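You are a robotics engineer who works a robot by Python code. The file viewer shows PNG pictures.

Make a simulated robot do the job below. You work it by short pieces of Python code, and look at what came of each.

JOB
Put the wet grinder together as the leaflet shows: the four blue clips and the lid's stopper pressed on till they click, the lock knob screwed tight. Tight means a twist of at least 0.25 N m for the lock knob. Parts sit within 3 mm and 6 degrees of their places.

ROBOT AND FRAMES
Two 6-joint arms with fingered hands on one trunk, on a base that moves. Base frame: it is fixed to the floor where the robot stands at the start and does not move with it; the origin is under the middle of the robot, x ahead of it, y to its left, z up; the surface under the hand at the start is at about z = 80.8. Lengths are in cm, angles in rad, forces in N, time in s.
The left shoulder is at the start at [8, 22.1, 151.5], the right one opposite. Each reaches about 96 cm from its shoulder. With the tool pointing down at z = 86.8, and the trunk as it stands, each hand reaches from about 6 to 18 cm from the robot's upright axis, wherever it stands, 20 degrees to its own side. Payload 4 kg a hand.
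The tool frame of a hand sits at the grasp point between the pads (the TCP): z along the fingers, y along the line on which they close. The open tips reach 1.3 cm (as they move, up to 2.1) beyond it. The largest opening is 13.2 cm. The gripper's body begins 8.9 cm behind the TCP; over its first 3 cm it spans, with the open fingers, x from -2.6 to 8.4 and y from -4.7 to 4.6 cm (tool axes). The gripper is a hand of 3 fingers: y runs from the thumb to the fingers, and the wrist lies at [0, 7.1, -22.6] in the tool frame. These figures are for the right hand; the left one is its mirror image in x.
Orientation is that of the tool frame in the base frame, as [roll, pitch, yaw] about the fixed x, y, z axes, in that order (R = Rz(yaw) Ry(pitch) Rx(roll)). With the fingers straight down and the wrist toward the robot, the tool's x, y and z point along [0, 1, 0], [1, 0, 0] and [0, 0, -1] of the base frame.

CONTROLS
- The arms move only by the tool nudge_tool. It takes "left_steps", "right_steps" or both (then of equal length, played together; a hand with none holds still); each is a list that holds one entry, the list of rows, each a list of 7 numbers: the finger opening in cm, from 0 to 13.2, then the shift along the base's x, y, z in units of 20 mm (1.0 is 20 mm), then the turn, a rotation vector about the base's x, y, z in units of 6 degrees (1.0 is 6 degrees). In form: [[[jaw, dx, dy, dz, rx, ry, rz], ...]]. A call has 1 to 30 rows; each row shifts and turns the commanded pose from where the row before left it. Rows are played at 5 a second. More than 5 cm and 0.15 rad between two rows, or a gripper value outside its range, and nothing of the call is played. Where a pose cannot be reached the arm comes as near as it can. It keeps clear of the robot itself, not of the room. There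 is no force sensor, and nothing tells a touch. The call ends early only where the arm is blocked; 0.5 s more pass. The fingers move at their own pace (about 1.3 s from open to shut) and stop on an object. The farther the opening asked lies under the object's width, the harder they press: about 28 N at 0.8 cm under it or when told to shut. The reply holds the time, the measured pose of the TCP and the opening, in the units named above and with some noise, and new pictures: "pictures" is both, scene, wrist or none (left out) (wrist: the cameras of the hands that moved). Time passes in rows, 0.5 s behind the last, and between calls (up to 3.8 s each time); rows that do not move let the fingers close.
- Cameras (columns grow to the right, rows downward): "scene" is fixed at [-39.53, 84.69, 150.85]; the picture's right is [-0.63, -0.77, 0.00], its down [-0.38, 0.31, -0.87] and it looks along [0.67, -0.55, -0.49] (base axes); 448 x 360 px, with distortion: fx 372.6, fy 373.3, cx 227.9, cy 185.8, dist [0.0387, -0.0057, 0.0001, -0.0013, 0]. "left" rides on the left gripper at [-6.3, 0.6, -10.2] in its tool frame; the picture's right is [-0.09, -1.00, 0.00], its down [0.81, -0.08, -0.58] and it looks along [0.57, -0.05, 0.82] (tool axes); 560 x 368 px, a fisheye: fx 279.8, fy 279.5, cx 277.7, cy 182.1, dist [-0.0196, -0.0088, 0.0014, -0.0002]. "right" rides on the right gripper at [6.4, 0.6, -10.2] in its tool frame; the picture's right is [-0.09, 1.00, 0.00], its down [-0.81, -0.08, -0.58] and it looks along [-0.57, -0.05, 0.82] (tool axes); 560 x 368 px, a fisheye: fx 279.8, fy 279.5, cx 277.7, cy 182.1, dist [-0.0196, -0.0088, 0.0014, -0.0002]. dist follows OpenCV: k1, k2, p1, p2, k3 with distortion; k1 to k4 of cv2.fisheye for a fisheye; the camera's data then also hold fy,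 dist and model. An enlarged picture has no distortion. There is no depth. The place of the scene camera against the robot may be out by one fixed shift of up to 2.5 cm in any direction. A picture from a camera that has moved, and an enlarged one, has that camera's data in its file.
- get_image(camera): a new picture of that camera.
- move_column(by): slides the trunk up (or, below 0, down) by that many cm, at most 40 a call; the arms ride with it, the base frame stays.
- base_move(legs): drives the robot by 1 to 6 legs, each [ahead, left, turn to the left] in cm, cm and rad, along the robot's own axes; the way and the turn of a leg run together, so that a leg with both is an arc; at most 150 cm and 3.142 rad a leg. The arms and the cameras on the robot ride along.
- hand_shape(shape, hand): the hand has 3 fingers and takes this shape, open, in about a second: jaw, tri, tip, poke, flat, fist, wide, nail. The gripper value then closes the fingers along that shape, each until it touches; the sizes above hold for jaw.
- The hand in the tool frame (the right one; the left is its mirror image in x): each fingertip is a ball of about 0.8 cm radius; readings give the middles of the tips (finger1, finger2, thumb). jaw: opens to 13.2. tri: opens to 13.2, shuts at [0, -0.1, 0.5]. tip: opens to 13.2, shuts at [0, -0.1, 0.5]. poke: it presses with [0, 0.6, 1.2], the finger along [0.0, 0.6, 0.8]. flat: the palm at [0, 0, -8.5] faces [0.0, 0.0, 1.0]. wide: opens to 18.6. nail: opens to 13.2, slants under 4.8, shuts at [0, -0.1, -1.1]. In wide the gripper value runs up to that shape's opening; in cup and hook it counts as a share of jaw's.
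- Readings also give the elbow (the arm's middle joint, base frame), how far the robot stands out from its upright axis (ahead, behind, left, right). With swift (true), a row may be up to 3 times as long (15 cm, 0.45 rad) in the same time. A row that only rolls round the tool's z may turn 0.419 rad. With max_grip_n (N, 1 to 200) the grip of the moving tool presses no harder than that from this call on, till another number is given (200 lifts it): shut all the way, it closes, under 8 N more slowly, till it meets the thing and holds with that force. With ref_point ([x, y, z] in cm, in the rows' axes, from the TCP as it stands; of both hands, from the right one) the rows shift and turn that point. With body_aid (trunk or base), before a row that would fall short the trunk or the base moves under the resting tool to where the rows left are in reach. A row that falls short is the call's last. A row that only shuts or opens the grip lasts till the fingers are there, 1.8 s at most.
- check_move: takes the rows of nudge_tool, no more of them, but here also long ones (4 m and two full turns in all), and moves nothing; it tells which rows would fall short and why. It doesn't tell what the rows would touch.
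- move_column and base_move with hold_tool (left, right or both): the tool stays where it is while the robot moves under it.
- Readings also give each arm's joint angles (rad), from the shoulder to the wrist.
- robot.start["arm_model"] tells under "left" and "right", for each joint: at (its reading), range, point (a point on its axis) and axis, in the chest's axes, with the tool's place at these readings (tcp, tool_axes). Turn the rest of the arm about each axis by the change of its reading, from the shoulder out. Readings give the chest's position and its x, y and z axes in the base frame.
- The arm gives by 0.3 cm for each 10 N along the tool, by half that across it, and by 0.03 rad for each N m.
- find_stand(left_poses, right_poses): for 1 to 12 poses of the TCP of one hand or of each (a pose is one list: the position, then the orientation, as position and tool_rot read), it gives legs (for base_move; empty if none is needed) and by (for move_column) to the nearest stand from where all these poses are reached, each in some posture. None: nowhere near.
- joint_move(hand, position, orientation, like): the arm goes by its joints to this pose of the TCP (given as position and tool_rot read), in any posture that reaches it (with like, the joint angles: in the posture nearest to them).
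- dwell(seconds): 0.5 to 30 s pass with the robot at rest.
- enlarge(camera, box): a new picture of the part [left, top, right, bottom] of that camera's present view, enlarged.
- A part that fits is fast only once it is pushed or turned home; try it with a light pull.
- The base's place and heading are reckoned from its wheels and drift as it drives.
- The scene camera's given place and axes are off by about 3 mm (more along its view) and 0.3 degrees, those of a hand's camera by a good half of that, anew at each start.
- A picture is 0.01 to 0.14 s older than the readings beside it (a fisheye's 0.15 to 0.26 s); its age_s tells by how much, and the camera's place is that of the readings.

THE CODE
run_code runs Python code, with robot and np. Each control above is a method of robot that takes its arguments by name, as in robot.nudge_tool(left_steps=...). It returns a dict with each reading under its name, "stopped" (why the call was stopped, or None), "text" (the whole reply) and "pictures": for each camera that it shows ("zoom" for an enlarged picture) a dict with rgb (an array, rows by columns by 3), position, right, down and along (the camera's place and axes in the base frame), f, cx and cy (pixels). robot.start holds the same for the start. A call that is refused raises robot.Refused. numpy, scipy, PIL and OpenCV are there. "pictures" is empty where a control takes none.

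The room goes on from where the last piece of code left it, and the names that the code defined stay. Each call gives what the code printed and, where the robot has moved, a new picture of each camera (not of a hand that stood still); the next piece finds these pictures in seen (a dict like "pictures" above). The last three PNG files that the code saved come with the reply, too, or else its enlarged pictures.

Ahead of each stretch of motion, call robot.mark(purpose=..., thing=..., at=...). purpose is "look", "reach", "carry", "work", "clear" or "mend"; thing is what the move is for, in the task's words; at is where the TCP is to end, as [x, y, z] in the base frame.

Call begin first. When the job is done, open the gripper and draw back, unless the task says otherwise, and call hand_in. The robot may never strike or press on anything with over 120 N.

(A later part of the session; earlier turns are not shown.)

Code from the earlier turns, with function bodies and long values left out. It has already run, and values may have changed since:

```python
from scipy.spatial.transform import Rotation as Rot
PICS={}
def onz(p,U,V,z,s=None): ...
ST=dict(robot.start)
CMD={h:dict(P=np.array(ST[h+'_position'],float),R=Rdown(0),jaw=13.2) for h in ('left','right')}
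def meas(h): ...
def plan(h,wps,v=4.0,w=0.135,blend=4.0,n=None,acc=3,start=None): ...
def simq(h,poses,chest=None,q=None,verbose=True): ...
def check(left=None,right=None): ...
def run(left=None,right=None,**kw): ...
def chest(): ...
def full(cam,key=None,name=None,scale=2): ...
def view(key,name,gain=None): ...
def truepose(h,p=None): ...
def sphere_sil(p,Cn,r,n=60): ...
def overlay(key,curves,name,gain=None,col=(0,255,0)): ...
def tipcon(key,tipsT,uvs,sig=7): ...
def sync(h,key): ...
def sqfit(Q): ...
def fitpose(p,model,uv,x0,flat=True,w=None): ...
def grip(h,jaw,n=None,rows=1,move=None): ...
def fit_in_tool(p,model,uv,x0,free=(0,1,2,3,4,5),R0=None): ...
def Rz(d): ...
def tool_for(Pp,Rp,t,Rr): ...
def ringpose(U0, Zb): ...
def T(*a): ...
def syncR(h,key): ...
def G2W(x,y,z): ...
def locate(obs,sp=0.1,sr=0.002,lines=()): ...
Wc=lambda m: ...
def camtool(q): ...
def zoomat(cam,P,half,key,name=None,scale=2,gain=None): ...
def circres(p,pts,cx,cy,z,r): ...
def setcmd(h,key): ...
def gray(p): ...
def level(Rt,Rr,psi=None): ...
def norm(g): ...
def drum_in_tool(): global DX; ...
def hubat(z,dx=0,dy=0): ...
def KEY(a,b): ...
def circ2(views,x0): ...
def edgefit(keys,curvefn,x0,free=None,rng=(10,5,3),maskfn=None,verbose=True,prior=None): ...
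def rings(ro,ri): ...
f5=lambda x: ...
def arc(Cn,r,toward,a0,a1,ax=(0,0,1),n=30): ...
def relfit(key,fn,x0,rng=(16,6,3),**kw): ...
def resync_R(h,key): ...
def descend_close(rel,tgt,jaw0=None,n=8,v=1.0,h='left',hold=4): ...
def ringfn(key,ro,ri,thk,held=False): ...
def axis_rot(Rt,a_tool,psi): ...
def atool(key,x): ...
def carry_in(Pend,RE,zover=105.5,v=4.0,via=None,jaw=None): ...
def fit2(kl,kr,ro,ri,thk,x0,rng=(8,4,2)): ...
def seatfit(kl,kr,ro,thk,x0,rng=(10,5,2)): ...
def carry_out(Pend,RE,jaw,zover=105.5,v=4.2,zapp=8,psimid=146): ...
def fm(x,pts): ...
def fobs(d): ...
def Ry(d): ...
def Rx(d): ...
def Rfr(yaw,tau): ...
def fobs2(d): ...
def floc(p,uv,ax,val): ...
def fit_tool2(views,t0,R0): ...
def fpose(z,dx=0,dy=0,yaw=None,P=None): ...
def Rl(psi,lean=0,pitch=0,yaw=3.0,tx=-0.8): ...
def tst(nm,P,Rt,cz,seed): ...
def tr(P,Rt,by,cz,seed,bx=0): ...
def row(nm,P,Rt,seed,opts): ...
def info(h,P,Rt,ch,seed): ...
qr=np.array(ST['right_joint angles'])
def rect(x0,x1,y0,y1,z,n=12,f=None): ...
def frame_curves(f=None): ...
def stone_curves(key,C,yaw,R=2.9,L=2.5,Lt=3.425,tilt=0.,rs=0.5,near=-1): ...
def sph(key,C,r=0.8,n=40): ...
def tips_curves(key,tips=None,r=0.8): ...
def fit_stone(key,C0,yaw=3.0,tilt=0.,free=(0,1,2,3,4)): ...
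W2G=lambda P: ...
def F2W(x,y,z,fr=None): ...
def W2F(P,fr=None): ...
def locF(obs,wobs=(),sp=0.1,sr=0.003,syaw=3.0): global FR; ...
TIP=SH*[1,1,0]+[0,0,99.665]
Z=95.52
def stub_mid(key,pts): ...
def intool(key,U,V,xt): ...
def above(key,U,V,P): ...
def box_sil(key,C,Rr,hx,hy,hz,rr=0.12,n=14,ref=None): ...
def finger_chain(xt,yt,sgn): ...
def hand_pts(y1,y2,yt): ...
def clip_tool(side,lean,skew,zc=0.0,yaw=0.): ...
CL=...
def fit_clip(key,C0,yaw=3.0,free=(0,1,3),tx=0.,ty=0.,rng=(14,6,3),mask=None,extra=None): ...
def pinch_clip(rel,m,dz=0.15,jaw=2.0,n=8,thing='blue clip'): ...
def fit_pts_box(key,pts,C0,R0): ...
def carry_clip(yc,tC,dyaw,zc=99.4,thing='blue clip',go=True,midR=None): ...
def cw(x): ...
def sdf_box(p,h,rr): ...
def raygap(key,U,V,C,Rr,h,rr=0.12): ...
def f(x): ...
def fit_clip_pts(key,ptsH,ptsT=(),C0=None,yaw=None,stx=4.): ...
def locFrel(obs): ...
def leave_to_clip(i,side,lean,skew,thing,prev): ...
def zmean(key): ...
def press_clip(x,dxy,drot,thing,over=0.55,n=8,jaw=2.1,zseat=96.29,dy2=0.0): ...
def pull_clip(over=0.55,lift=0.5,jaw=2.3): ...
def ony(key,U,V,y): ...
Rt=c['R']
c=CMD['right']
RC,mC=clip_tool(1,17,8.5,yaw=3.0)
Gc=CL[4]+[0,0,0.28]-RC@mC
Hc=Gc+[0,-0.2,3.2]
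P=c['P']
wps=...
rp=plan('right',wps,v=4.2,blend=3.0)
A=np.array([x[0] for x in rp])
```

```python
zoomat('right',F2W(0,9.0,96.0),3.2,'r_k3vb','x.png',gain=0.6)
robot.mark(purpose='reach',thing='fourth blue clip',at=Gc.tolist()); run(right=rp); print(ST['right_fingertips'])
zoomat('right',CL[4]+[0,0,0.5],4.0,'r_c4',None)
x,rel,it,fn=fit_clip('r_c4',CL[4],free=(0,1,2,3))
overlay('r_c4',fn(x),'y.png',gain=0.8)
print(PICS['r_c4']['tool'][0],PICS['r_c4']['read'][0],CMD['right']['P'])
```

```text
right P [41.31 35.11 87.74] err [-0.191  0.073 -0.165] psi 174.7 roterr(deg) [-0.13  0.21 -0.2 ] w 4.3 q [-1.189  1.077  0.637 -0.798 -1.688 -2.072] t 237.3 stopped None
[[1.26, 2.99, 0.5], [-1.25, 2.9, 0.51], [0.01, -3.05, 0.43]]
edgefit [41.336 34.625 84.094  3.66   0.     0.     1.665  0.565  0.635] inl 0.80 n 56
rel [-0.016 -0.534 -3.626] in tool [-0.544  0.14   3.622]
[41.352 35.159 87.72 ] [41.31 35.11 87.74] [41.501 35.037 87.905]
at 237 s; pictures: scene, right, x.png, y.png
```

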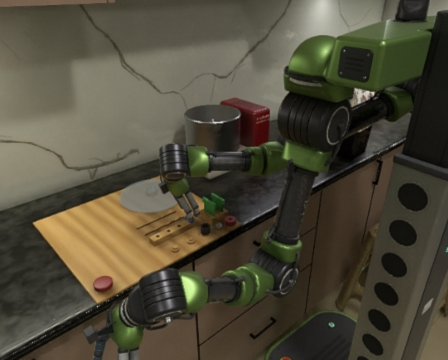

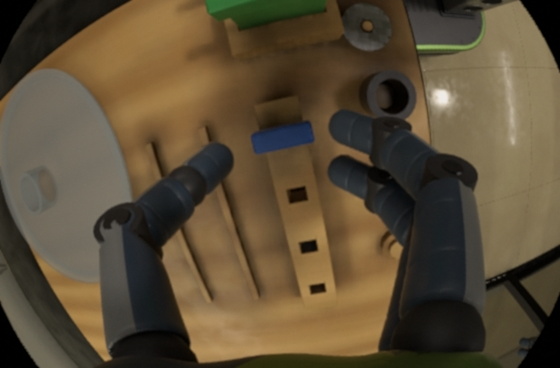

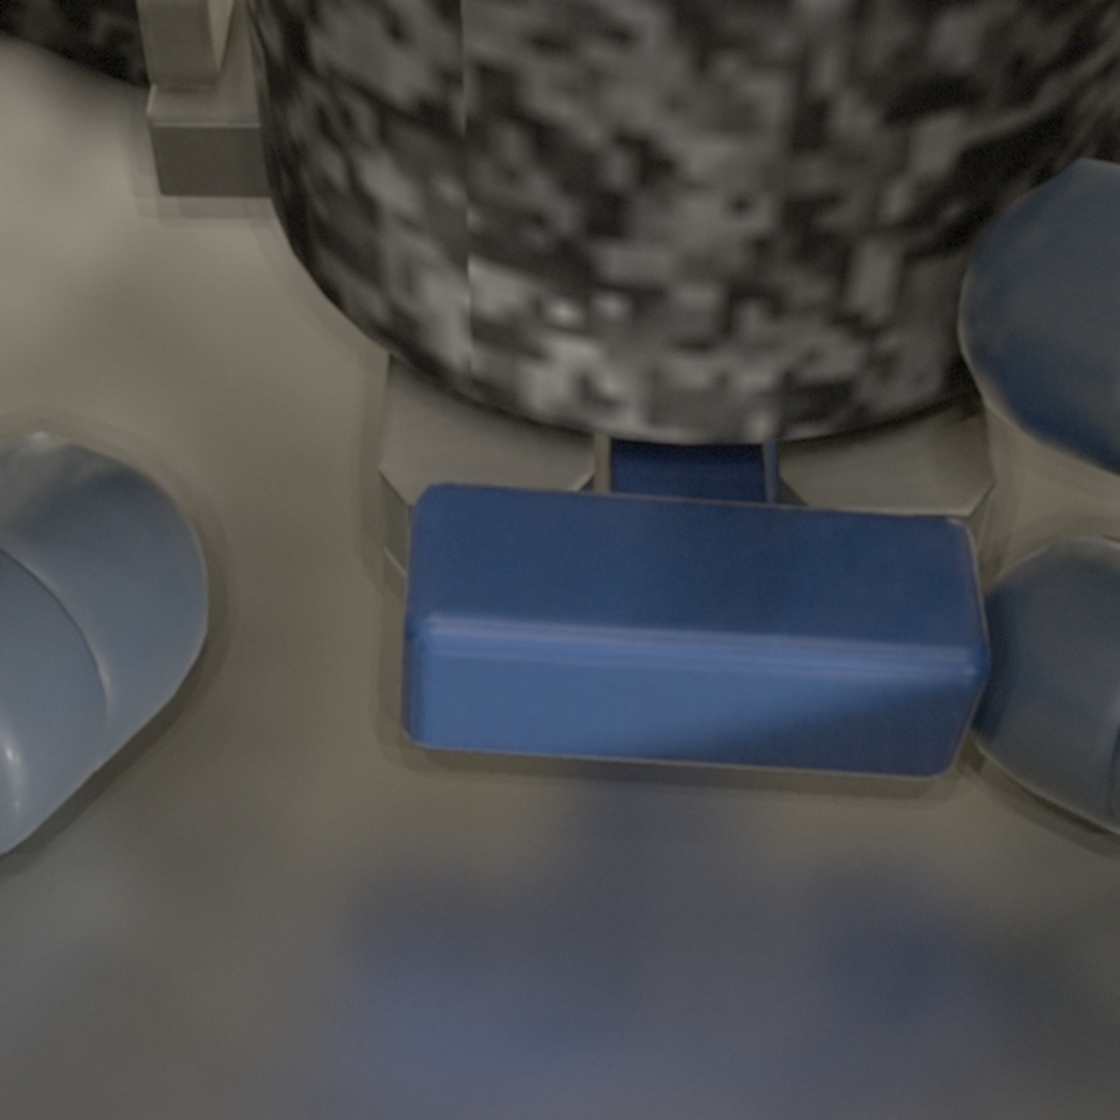

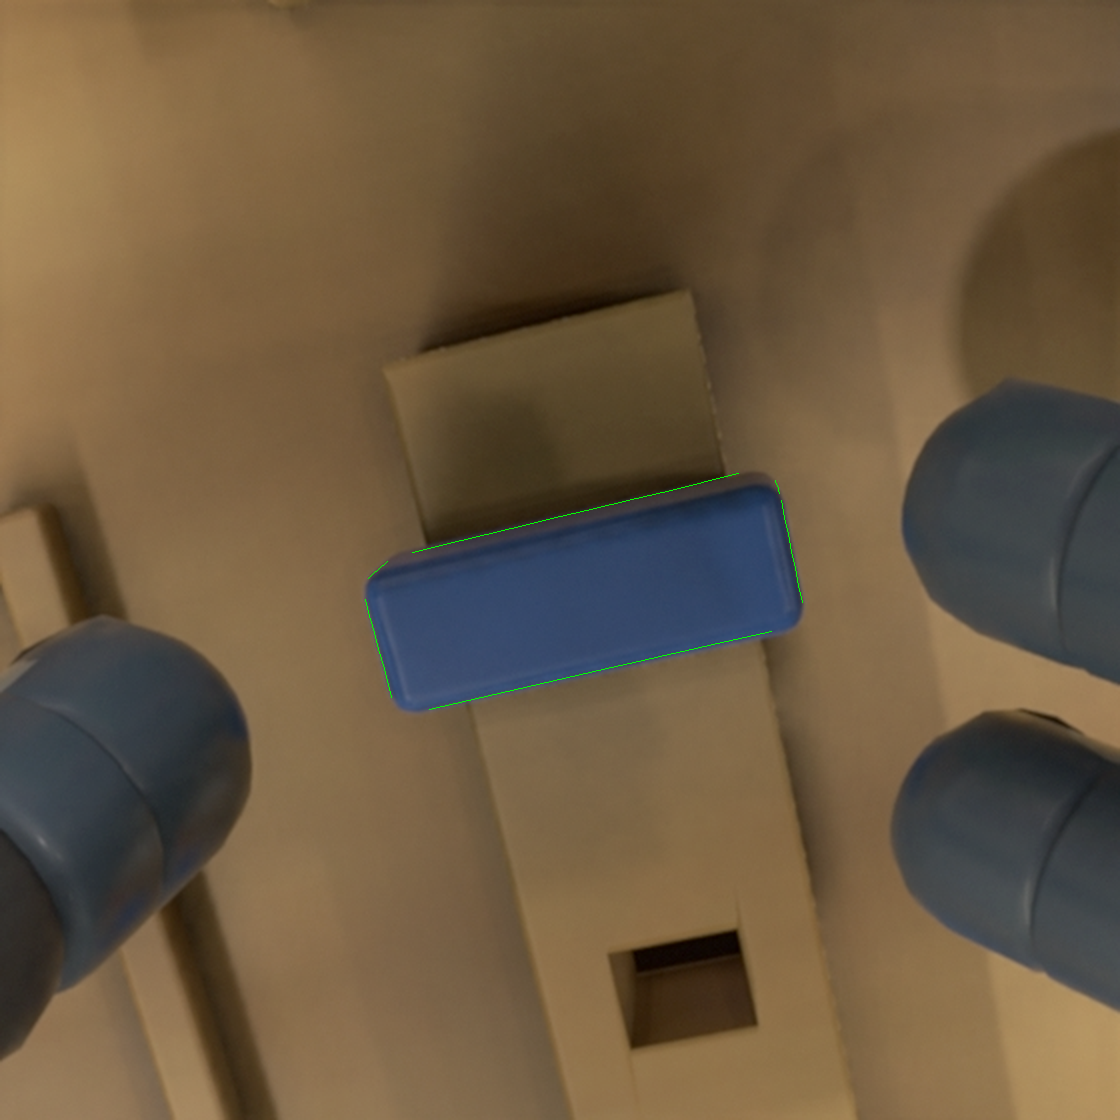

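```python
zoomat('right',[35.0,33.0,84],2.8,'r_slv',None); zoomat('right',[35.26,28.64,82.6],2.6,'r_wsh',None); zoomat('right',[40.4,27.6,86],5,'r_wip',None)
pinch_clip(rel,mC,dz=0.28,jaw=2.2,n=6,thing='fourth blue clip')
zoomat('right',CL[4],3.0,'r_c4g','z.png',gain=0.7); view('r_wsh','x.png',0.7); view('r_wip','y.png',0.7)
```

```text
right P [41.48 35.29 84.73] err [-0.006  0.08  -0.084] psi 174.7 roterr(deg) [-0.14  0.16 -0.12] w 2.78 q [-1.189  1.087  0.525 -0.792 -1.616 -2.   ] t 240.4 stopped None
[[1.16, 2.3, 0.51], [-1.16, 2.16, 0.58], [0.03, -2.27, 0.38]]
at 240 s; pictures: scene, right, z.png, x.png, y.png
```

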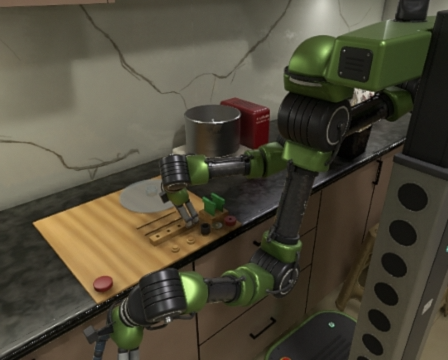

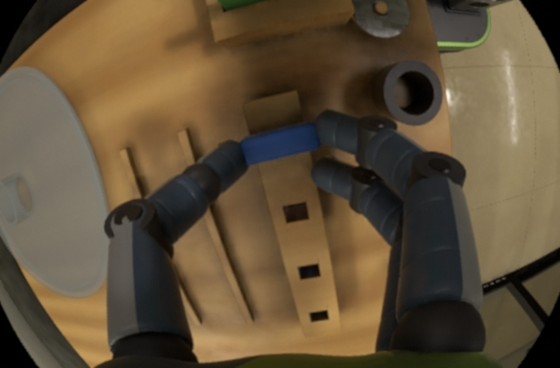

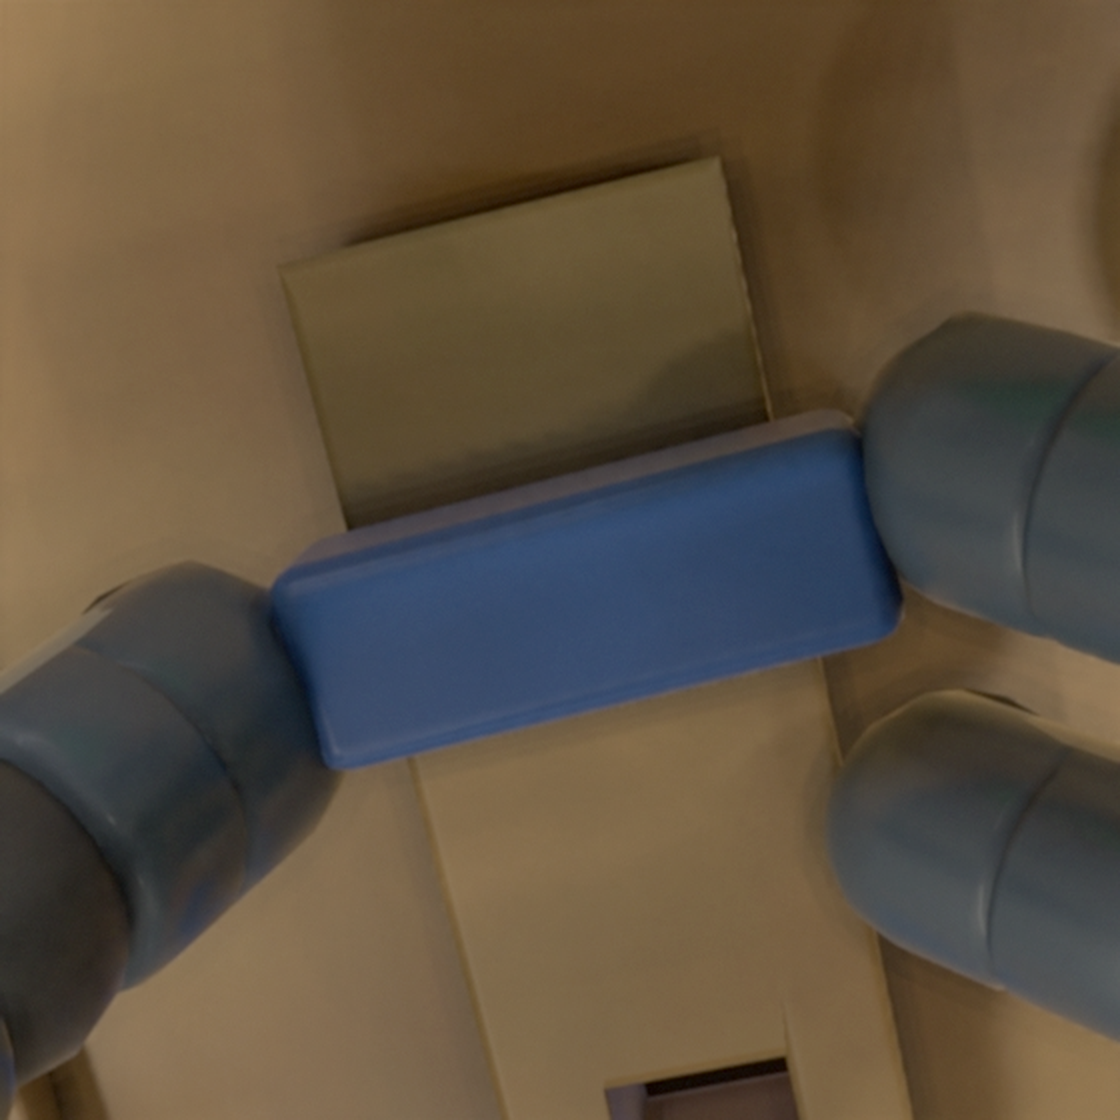

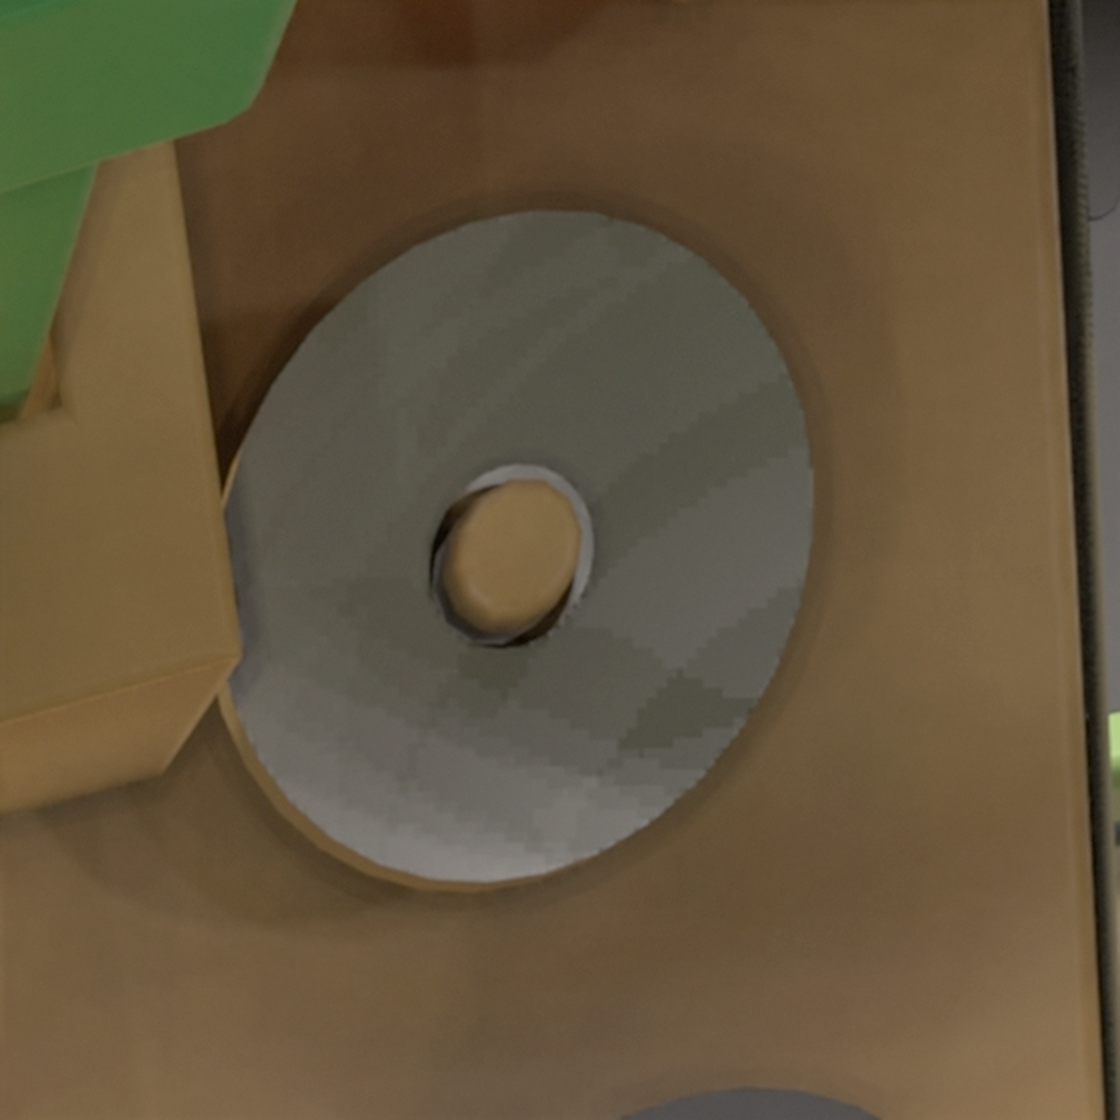

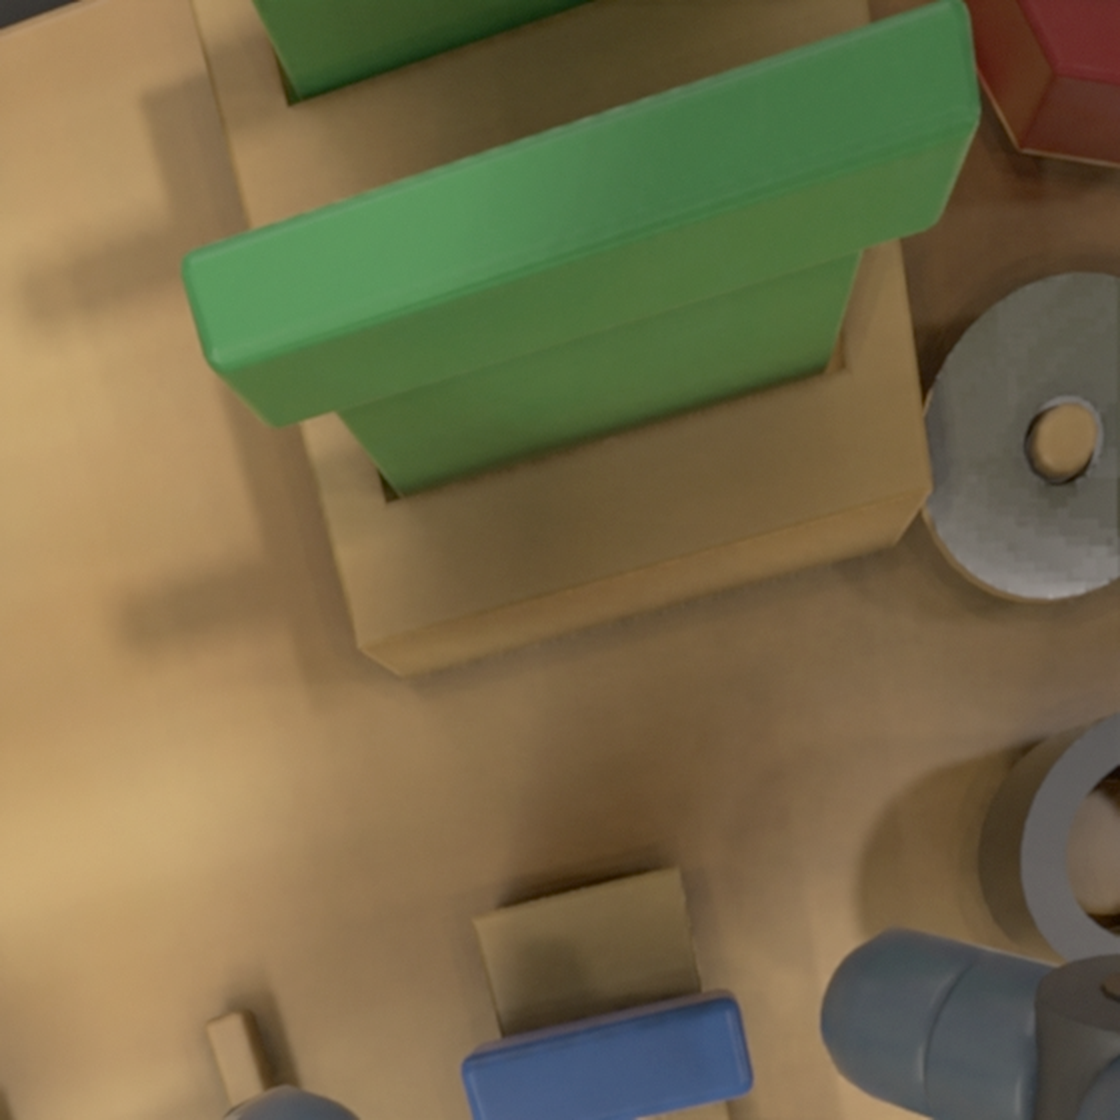

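```python
x=fit_clip_pts('r_c4g',[(350,530),(800,415),(380,763),(850,647),(272,600),(290,570),(322,750),(860,440),(902,610),(843,414)],yaw=3.0)
P0,R0=truepose('right',PICS['r_c4g']); tC=R0.T@(x[:3]-P0); yawC=x[3]
c=CMD['right']; RP=Rz(np.clip(3.3-yawC,-1.5,0.5))@c['R']; Pov=F2W(0,-8.85,99.5)-RP@tC
wps=[(c['P']+[0,0,7],None,None),([59,17,105.5],Rz(-2)@RP,None),(Pov+[-2.5,4.5,6.8],Rz(-2)@RP,None),(Pov+[0,0.3,2.6],RP,None),(Pov,None,None)]
rp=plan('right',wps,v=4.0,blend=3.0); simq('right',rp); A=np.array([x[0] for x in rp]); print(A.round(1)); check(right=rp)
```

```text
res [ 0.01 -0.   -0.   -0.    0.01 -0.01 -0.01 -0.    0.01 -0.01]
TCP [41.47 35.31 84.79] in tool [0.52 0.08 0.86] F [-31.59  35.94  84.11] yaw,tx,ty [ 4.3 -2.8 -1.9] tongue tip [-31.5   35.81  81.5 ]
right rows 20 max ik err 0.00 at 14 
 min [-1.183  0.984  0.512 -0.818 -1.845 -2.961] 
 max [-0.341  1.108  1.24  -0.516 -1.547 -2.012] 
 end [-0.341  0.984  1.188 -0.516 -1.547 -2.953]
[[ 41.5  35.2  86.1]
 [ 41.5  35.2  88.7]
 [ 42.2  34.5  91.9]
 [ 44.3  32.3  94. ]
 [ 46.6  29.9  95.8]
 [ 49.   27.4  97.7]
 [ 51.3  25.   99.5]
 [ 53.7  22.5 101.3]
 [ 56.   20.1 103.2]
 [ 58.4  17.6 104.9]
 [ 60.6  14.6 105.7]
 [ 62.7  11.4 105.9]
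 [ 64.8   8.2 106.1]
 [ 66.9   5.  106.4]
 [ 69.    1.8 106.6]
 [ 71.1  -1.5 106.8]
 [ 73.   -4.4 105.9]
 [ 74.5  -7.  103.6]
 [ 75.   -7.9 101.5]
 [ 75.   -8.1 100.2]]
every row is in reach
right fingertips at the last pose, as now bent (base frame): [[72.5, -9.2, 99.8], [73.0, -6.9, 99.2], [77.2, -8.5, 99.8]]
at 240 s; pictures: scene
```

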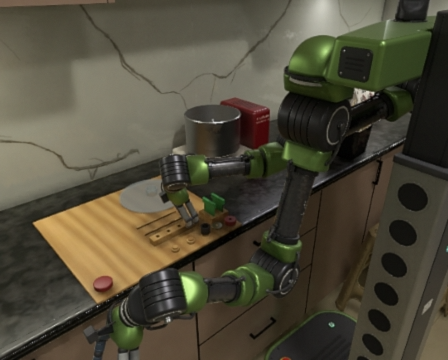

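```python
wps=[(c['P']+[0,0,7],None,None),([59,17,106.2],Rz(-2)@RP,None),(Pov+[-2.5,4.5,7.0],Rz(-2)@RP,None),(Pov+[0,0.3,2.6],RP,None),(Pov,None,None)]
rp=plan('right',wps,v=4.0,blend=3.0)
robot.mark(purpose='carry',thing='fourth blue clip',at=(Pov-[0,0.2,3.2]).tolist()); run(right=rp); print(ST['right_fingertips'])
p=full('right','r_k4f','r.png'); p['tool']=camtool(p)
zoomat('right',F2W(0,-5.0,97.0),7,'r_k4','z.png',gain=0.7)
zoomat('right',F2W(0,-9.0,98.0),2.6,'r_k4b','y.png',gain=0.6)
```

```text
right P [ 74.98  -8.33 100.05] err [-0.015 -0.266 -0.128] psi 173.9 roterr(deg) [ 0.08  0.02 -0.01] w 2.56 q [-0.34   0.969  1.229 -0.513 -1.564 -2.96 ] t 245.0 stopped None
[[1.16, 2.3, 0.51], [-1.15, 1.77, 0.45], [-0.02, -2.17, 0.57]]
at 245 s; pictures: scene, right, r.png, z.png, y.png
```

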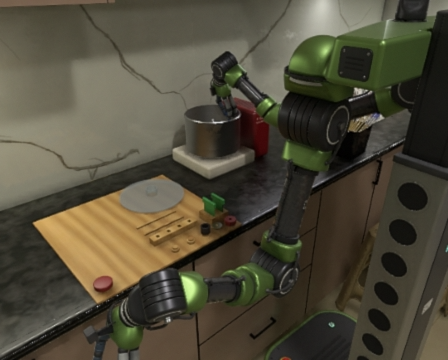

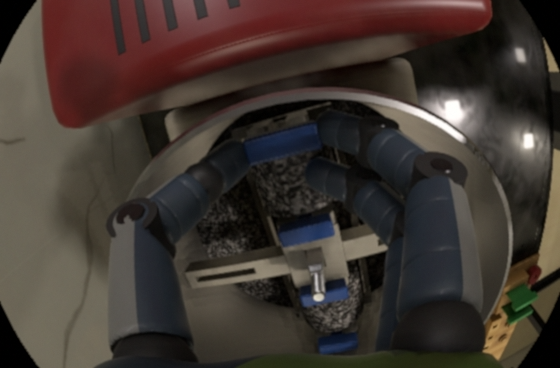

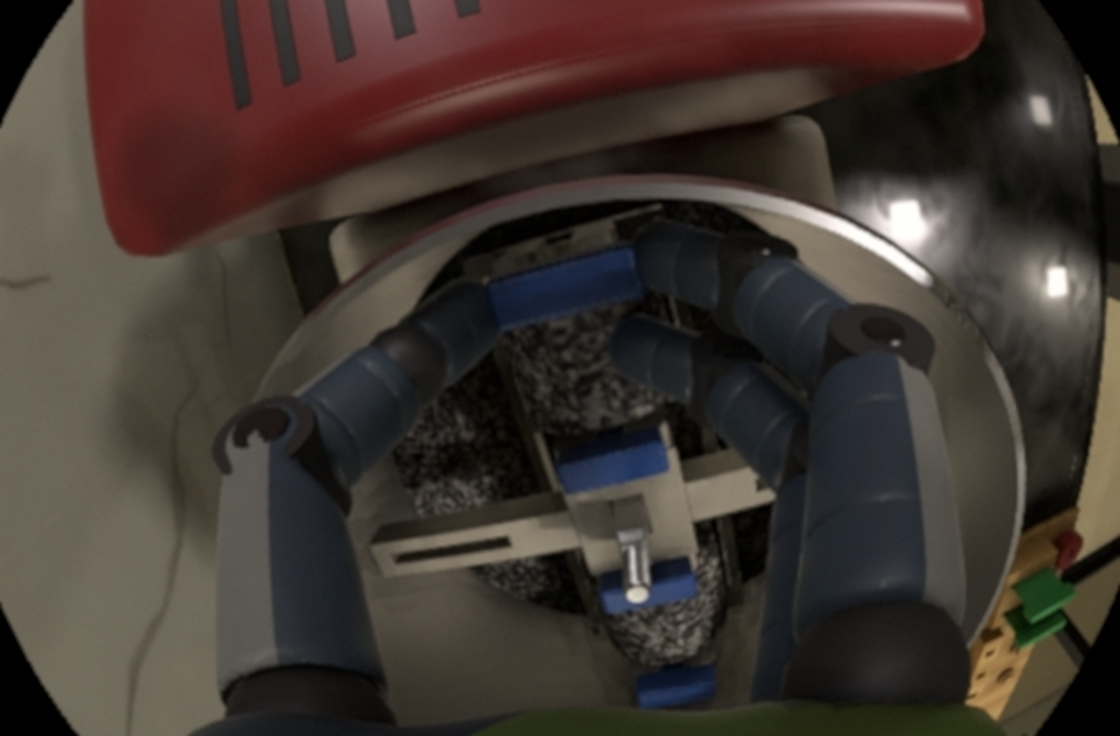

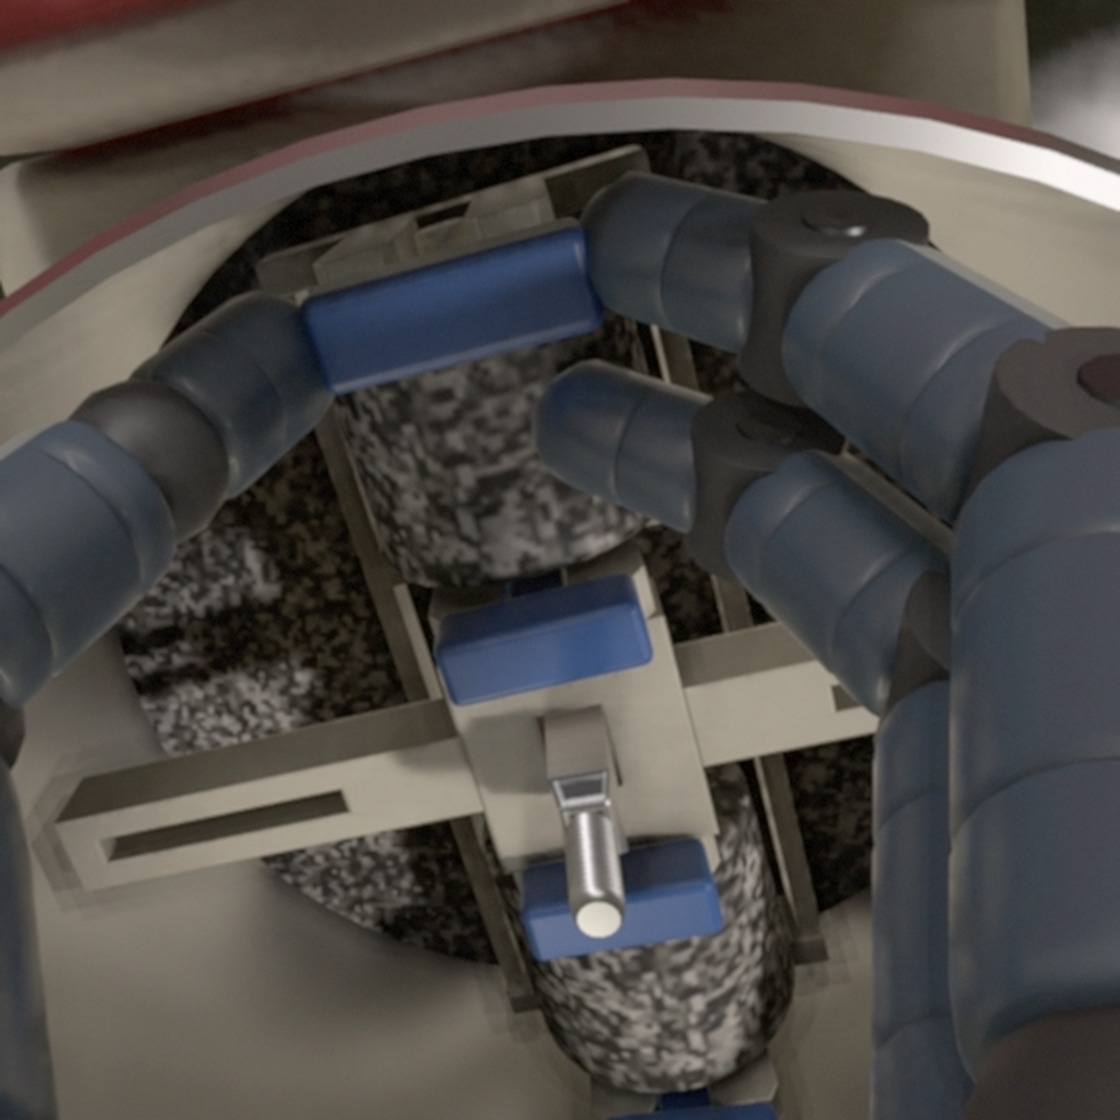

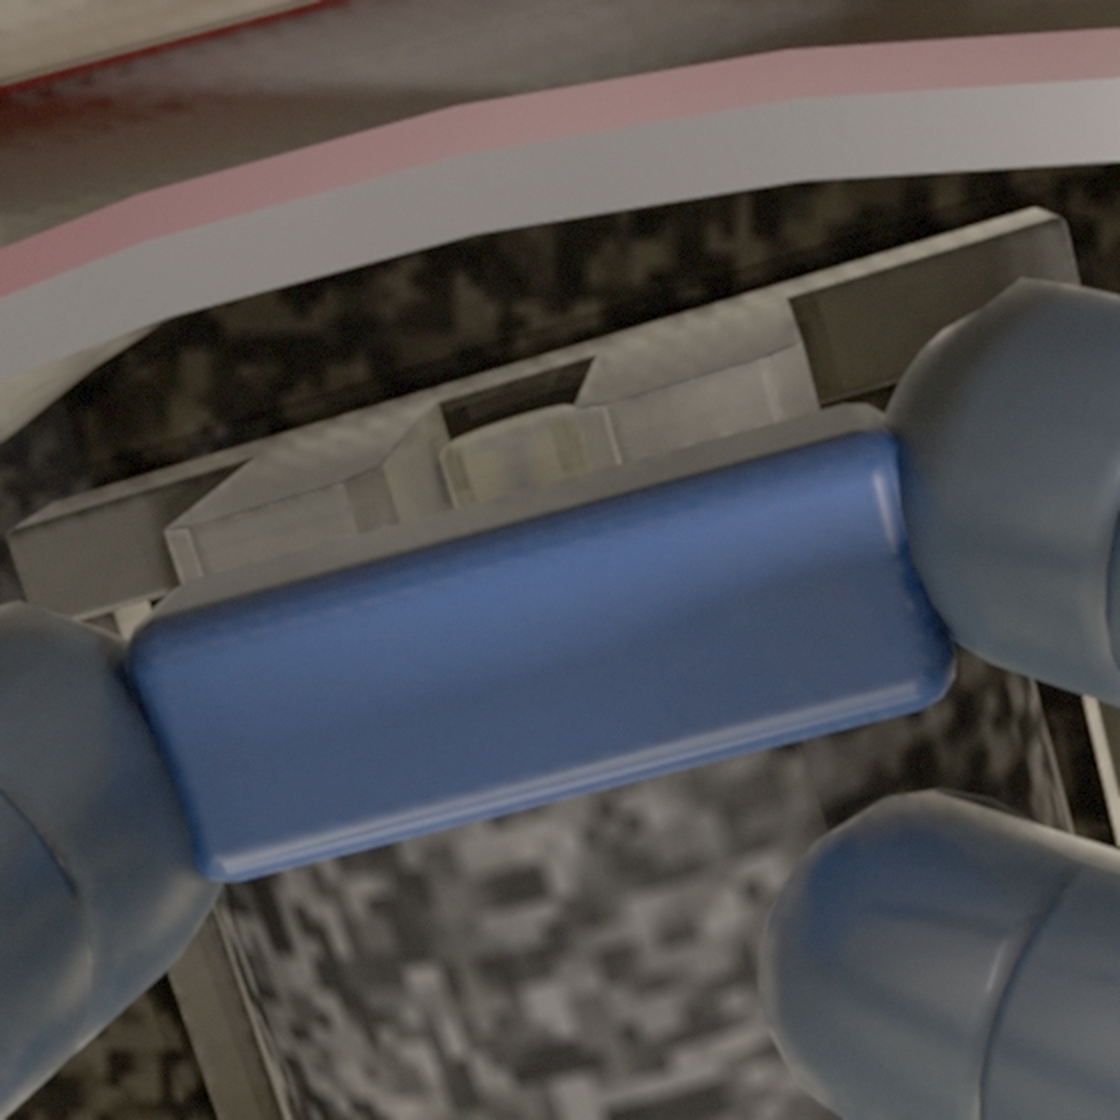

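```python
k='r_k4'; kb='r_k4b'; FR=np.array([0,0.05,4.5])
obs=[(k,(4.44,-0.27,Z),342,790),(k,(4.44,0.27,Z),350,812),(k,(9.4,-0.27,Z),101,839),(k,(9.4,0.27,Z),110,861),(k,(-4.44,-0.27,Z),831,686),(k,(-4.44,0.27,Z),838,711),(k,(2.03,-0.8,Z),460,738),(k,(2.03,0.8,Z),482,811),(k,(-2.03,-0.8,Z),684,688),(k,(-2.03,0.8,Z),703,767),(k,(2.03,2.26,Z),499,872),(k,(-2.03,2.26,Z),719,833),(kb,(1.72,-9.49,Z),186,527),(kb,(0.77,-9.49,Z),342,482),(kb,(-0.77,-9.49,Z),608,406),(kb,(-1.72,-9.49,Z),768,357)]
locF(obs,[(k,TIP,598,917)])
x=fit_clip_pts(kb,[(230,576),(800,415),(270,874),(890,718),(131,655),(200,860),(898,450),(955,665),(152,618),(878,410)],stx=6,yaw=3.5)
P0,R0=truepose('right',PICS[k]); print([W2F(P0+R0@t).round(2) for t in PICS[k]['tips']])
for U,V in [(150,325),(470,228),(800,181),(1100,163)]: 
    Q=W2F(onz(PICS[kb],U,V,102.0)); print('rim',Q.round(2),np.hypot(Q[0],Q[1]).round(2))
for dy in (0,1,2,3):
    q,e,pts=info('right',CMD['right']['P']+[0.4,0,-1.5],Rz(dy)@CMD['right']['R'],chest(),qr); print(dy,e.round(2),q[6].round(3))
```

```text
stop [ 0.02  0.07 -0.04] [-0.07 -0.03 -0.01] frame [0.031 0.073 5.454] res [-0.01 -0.04  0.01 -0.01 -0.04 -0.01 -0.01  0.   -0.01 -0.01 -0.04  0.02 -0.03 -0.02  0.02 -0.02 -0.01  0.02  0.   -0.02  0.1   0.03  0.02 -0.01  0.    0.02
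  0.01  0.01 -0.02  0.    0.01  0.   -0.01  0.03]
res [-0.01  0.01 -0.    0.01  0.   -0.01 -0.01  0.01  0.01 -0.  ]
TCP [ 75.1   -8.14 100.02] in tool [0.51 0.19 0.87] F [-0.49 -8.92 99.32] yaw,tx,ty [ 4.4 -2.4 -0.8] tongue tip [-0.45 -9.03 96.7 ]
[array([-2.68, -9.  , 99.75]), array([-1.69, -6.93, 99.17]), array([ 1.93, -8.81, 99.58])]
rim [  0.19 -10.74 102.  ] 10.75
rim [ -0.93 -10.74 102.  ] 10.78
rim [ -2.01 -10.57 102.  ] 10.76
rim [ -2.94 -10.35 102.  ] 10.76
0 0.0 -2.937
1 0.0 -2.953
2 0.0 -2.969
3 0.0 -2.985
at 245 s; pictures: none, as the robot has not moved
```

```python
c=CMD['right']; P=c['P'].copy(); Rt=c['R']; t=R0.T@(x[:3]-P0)
Rn=Rz(1.0)@Ry(0.5)@Rt; d=Rt@t-Rn@t+Rz(FR[2])@np.array([0.47,-0.14,0])
seat=P+d+[0,0,96.27-99.32]
rp=plan('right',[(P+d+[0,0,-0.6],Rn,None),(seat+[0,0,0.25],None,None)],v=0.55,acc=2,blend=0.3)
robot.mark(purpose='work',thing='fourth blue clip',at=seat.tolist())
run(right=rp,max_grip_n=6); print(ST['right_fingertips'])
zoomat('right',F2W(0,-9.0,96.0),2.8,'r_k4pb','x.png',gain=0.6); print(PICS['r_k4pb']['tool'][0])
err=meas('right')[0]-CMD['right']['P']
if abs(err[2])<0.3:
    sx=np.array([0.15,0.01,0])
    rp=[(seat+[0,0,0.25]+sx*0.5,Rn,1.8),(seat+[0,0,0.1]+sx,Rn,1.8)]+[(seat+sx-[0,0,dz],Rn,1.8) for dz in (0.25,0.6,0.95,1.2)]
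    run(right=rp,max_grip_n=20); print(ST['right_fingertips'])
    zoomat('right',F2W(0,-5.0,96.3),7,'r_k4s','z.png',gain=0.7)
    zoomat('right',F2W(0,-9.0,96.0),2.8,'r_k4sb','y.png',gain=0.6); print(PICS['r_k4s']['tool'][0])
```

```text
right P [75.57 -8.21 97.21] err [ 0.101 -0.055 -0.166] psi 174.9 roterr(deg) [-0.02  0.2  -0.  ] w 2.56 q [-0.335  0.948  1.183 -0.499 -1.51  -2.951] t 246.8 stopped None
[[1.16, 2.3, 0.51], [-1.15, 1.77, 0.45], [-0.02, -2.17, 0.57]]
[75.599 -8.096 97.236]
right P [75.77 -8.15 96.49] err [ 0.151 -0.005  0.564] psi 174.9 roterr(deg) [-0.11 -0.18  0.06] w 2.46 q [-0.335  0.941  1.169 -0.499 -1.487 -2.941] t 248.6 stopped None
[[1.26, 2.5, 0.59], [-1.25, 0.29, -0.2], [0.01, -1.8, 0.23]]
[75.678 -7.961 96.534]
at 249 s; pictures: scene, right, x.png, z.png, y.png
```

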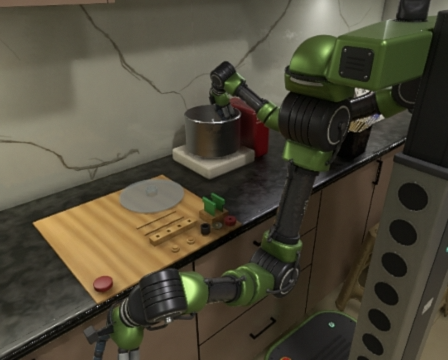

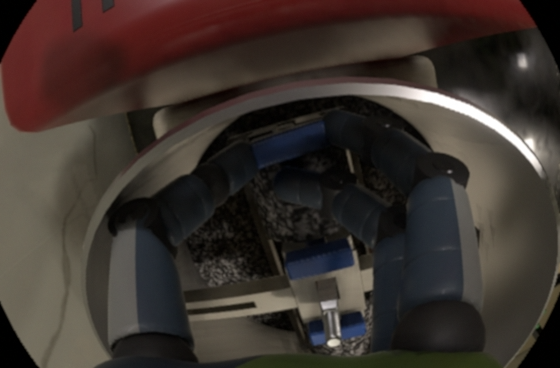

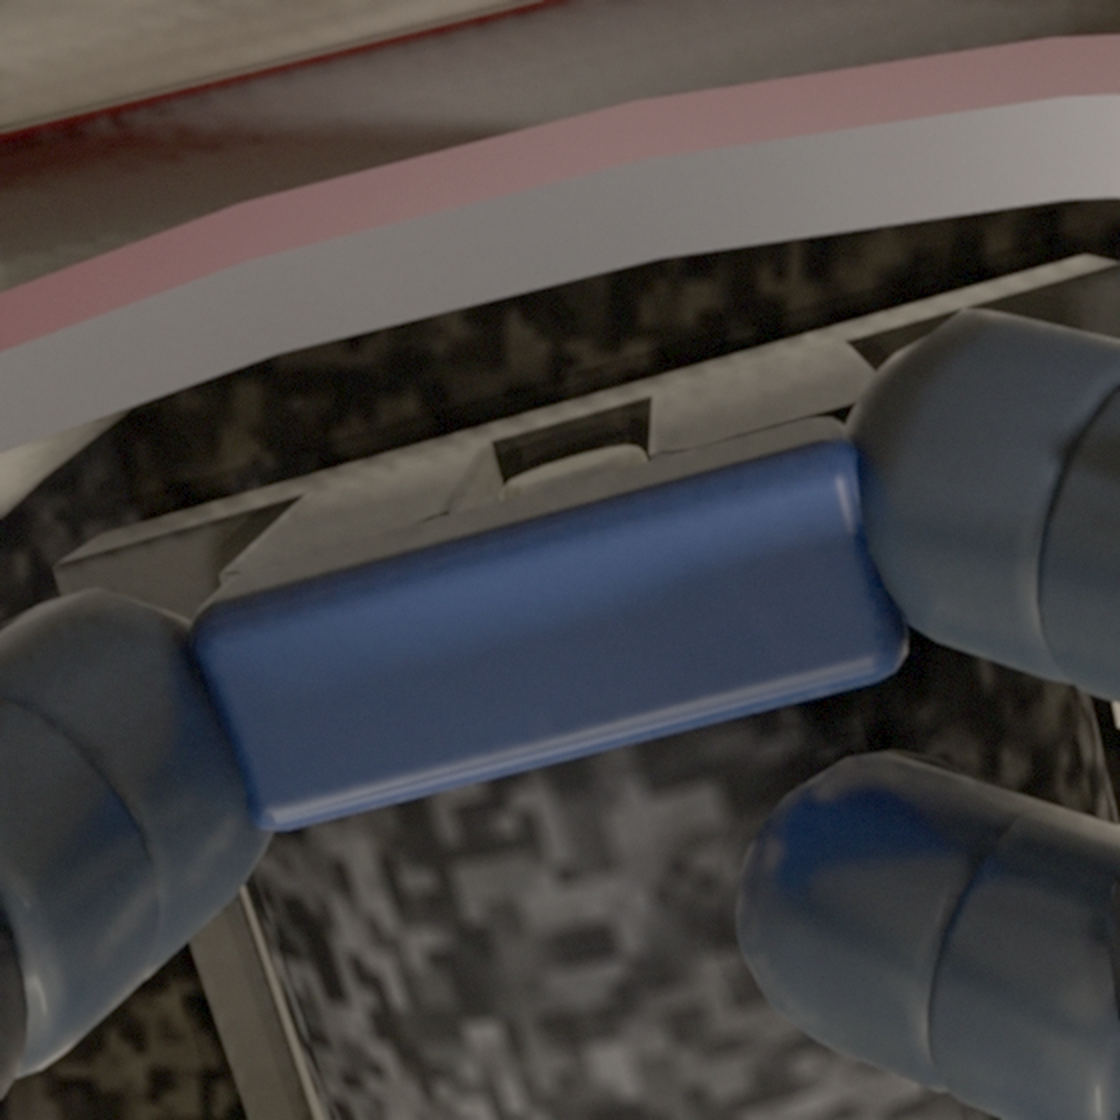

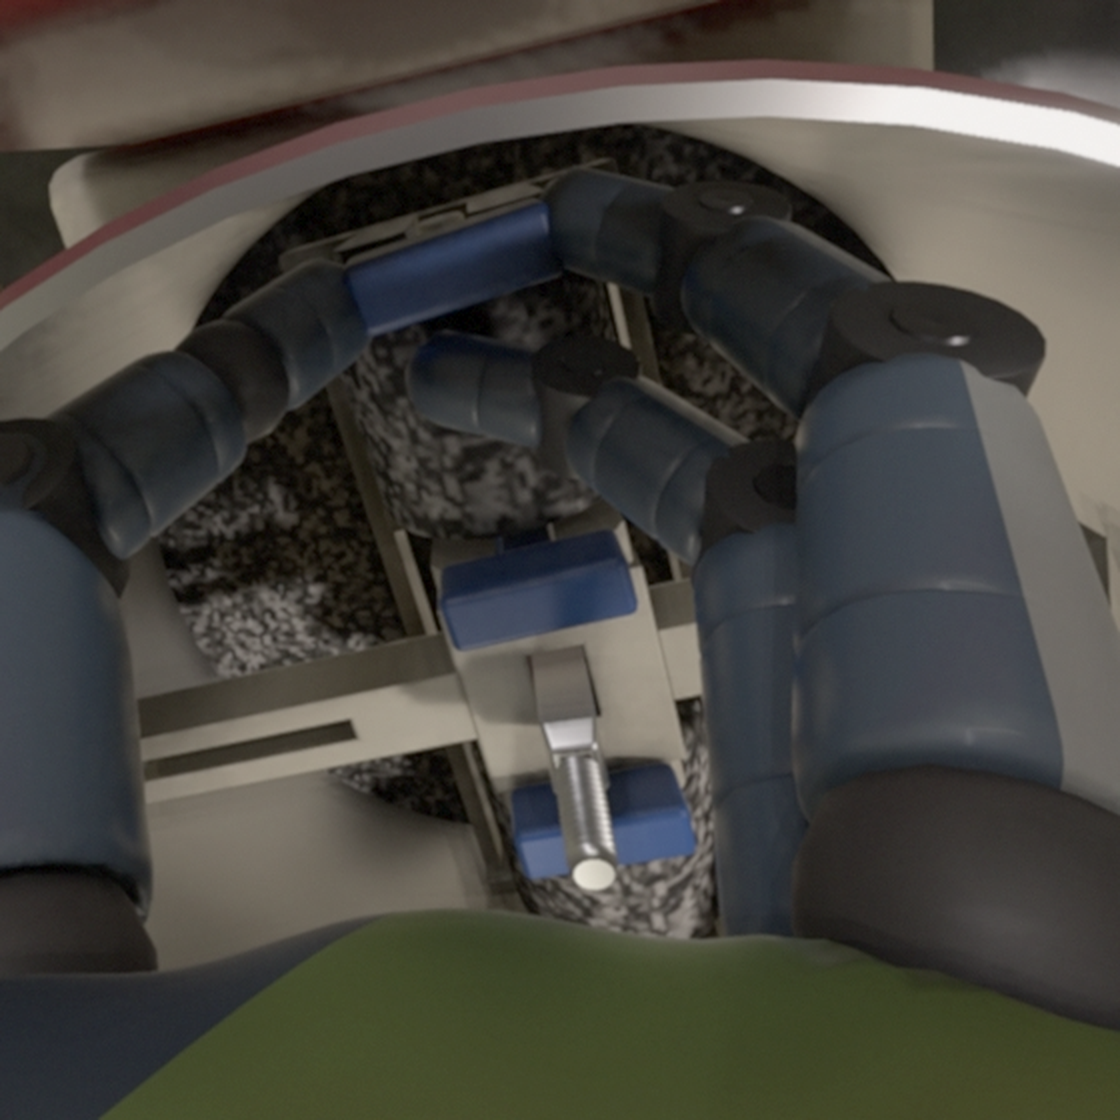

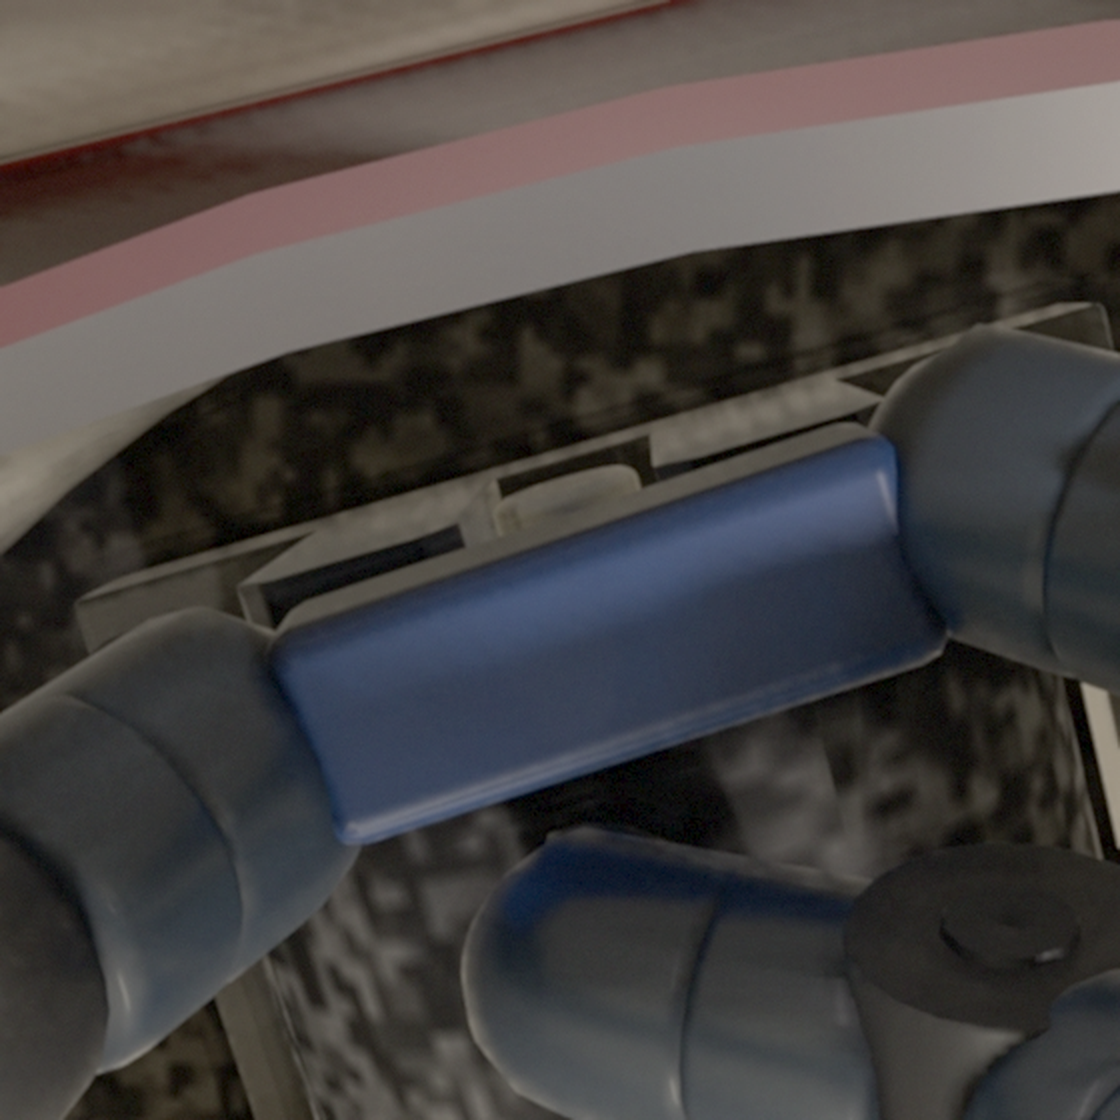

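```python
k='r_k4s'; kb='r_k4sb'
obs=[(k,(4.44,-0.27,Z),350,718),(k,(4.44,0.27,Z),358,738),(k,(2.03,-0.8,Z),457,672),(k,(2.03,0.8,Z),477,738),(k,(-2.03,-0.8,Z),659,630),(k,(-2.03,0.8,Z),675,700),(k,(2.03,2.26,Z),493,793),(k,(-2.03,2.26,Z),687,759),(kb,(1.72,-9.49,Z),260,585),(kb,(1.91,-9.49,95.26),240,586)]
locFrel(obs)
for U,V in [(458,526),(655,467),(880,402)]: print(W2F(onz(PICS[kb],U,V,Z)).round(2))
x=fit_clip_pts(kb,[(330,593),(820,428),(390,834),(910,670),(272,660),(335,830),(896,460),(946,640),(283,620),(870,428)],stx=6,yaw=6)
print('clip 2'); fit_clip_pts(k,[(460,563),(605,533),(480,646),(620,617),(441,590),(450,630),(622,545),(636,595)],C0=F2W(0,-2.7,96.2),yaw=5)
```

```text
stop [0.31 0.47 0.24] [-2.4   0.98 -0.52] res 0.034
[ 0.57 -9.49 95.52]
[-0.56 -9.5  95.52]
[-1.82 -9.51 95.52]
res [-0.01 -0.   -0.    0.   -0.   -0.01 -0.01  0.    0.02  0.01]
TCP [75.82 -7.99 96.64] in tool [0.53 0.5  0.76] F [-0.09 -8.79 96.08] yaw,tx,ty [ 7.6 -5.7 -1.5] tongue tip [-0.01 -9.04 93.48]
clip 2
res [ 0.   -0.01  0.01 -0.01  0.01 -0.    0.01 -0.  ]
TCP [75.82 -7.99 96.64] in tool [-5.11  1.6  -1.34] F [-0.02 -2.67 96.16] yaw,tx,ty [ 4.5  6.2 -0.7] tongue tip [ 0.02 -2.39 93.56]
at 249 s; pictures: none, as the robot has not moved
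```

```python
P=CMD['right']['P'].copy(); Rt=CMD['right']['R']
rp=[(P+[-0.12*min(1,dz/0.8),0,dz],Rt,2.3) for dz in (0.45,0.9,1.2,1.45,1.65)]
run(right=rp,max_grip_n=3); print(ST['right_fingertips'])
zoomat('right',F2W(0,-5.0,96.3),7,'r_k4u','z.png',gain=0.7)
zoomat('right',F2W(0,-9.0,96.3),2.8,'r_k4ub','y.png',gain=0.6); print(PICS['r_k4u']['tool'][0])
```

```text
right P [75.42 -8.2  97.37] err [-0.079 -0.055 -0.206] psi 174.8 roterr(deg) [-0.01  0.25 -0.02] w 2.64 q [-0.337  0.948  1.19  -0.499 -1.515 -2.955] t 250.2 stopped None
[[1.18, 2.43, 0.5], [-1.26, 1.79, 0.39], [0.01, -2.21, 0.37]]
[75.499 -8.215 97.293]
at 250 s; pictures: scene, right, z.png, y.png
```

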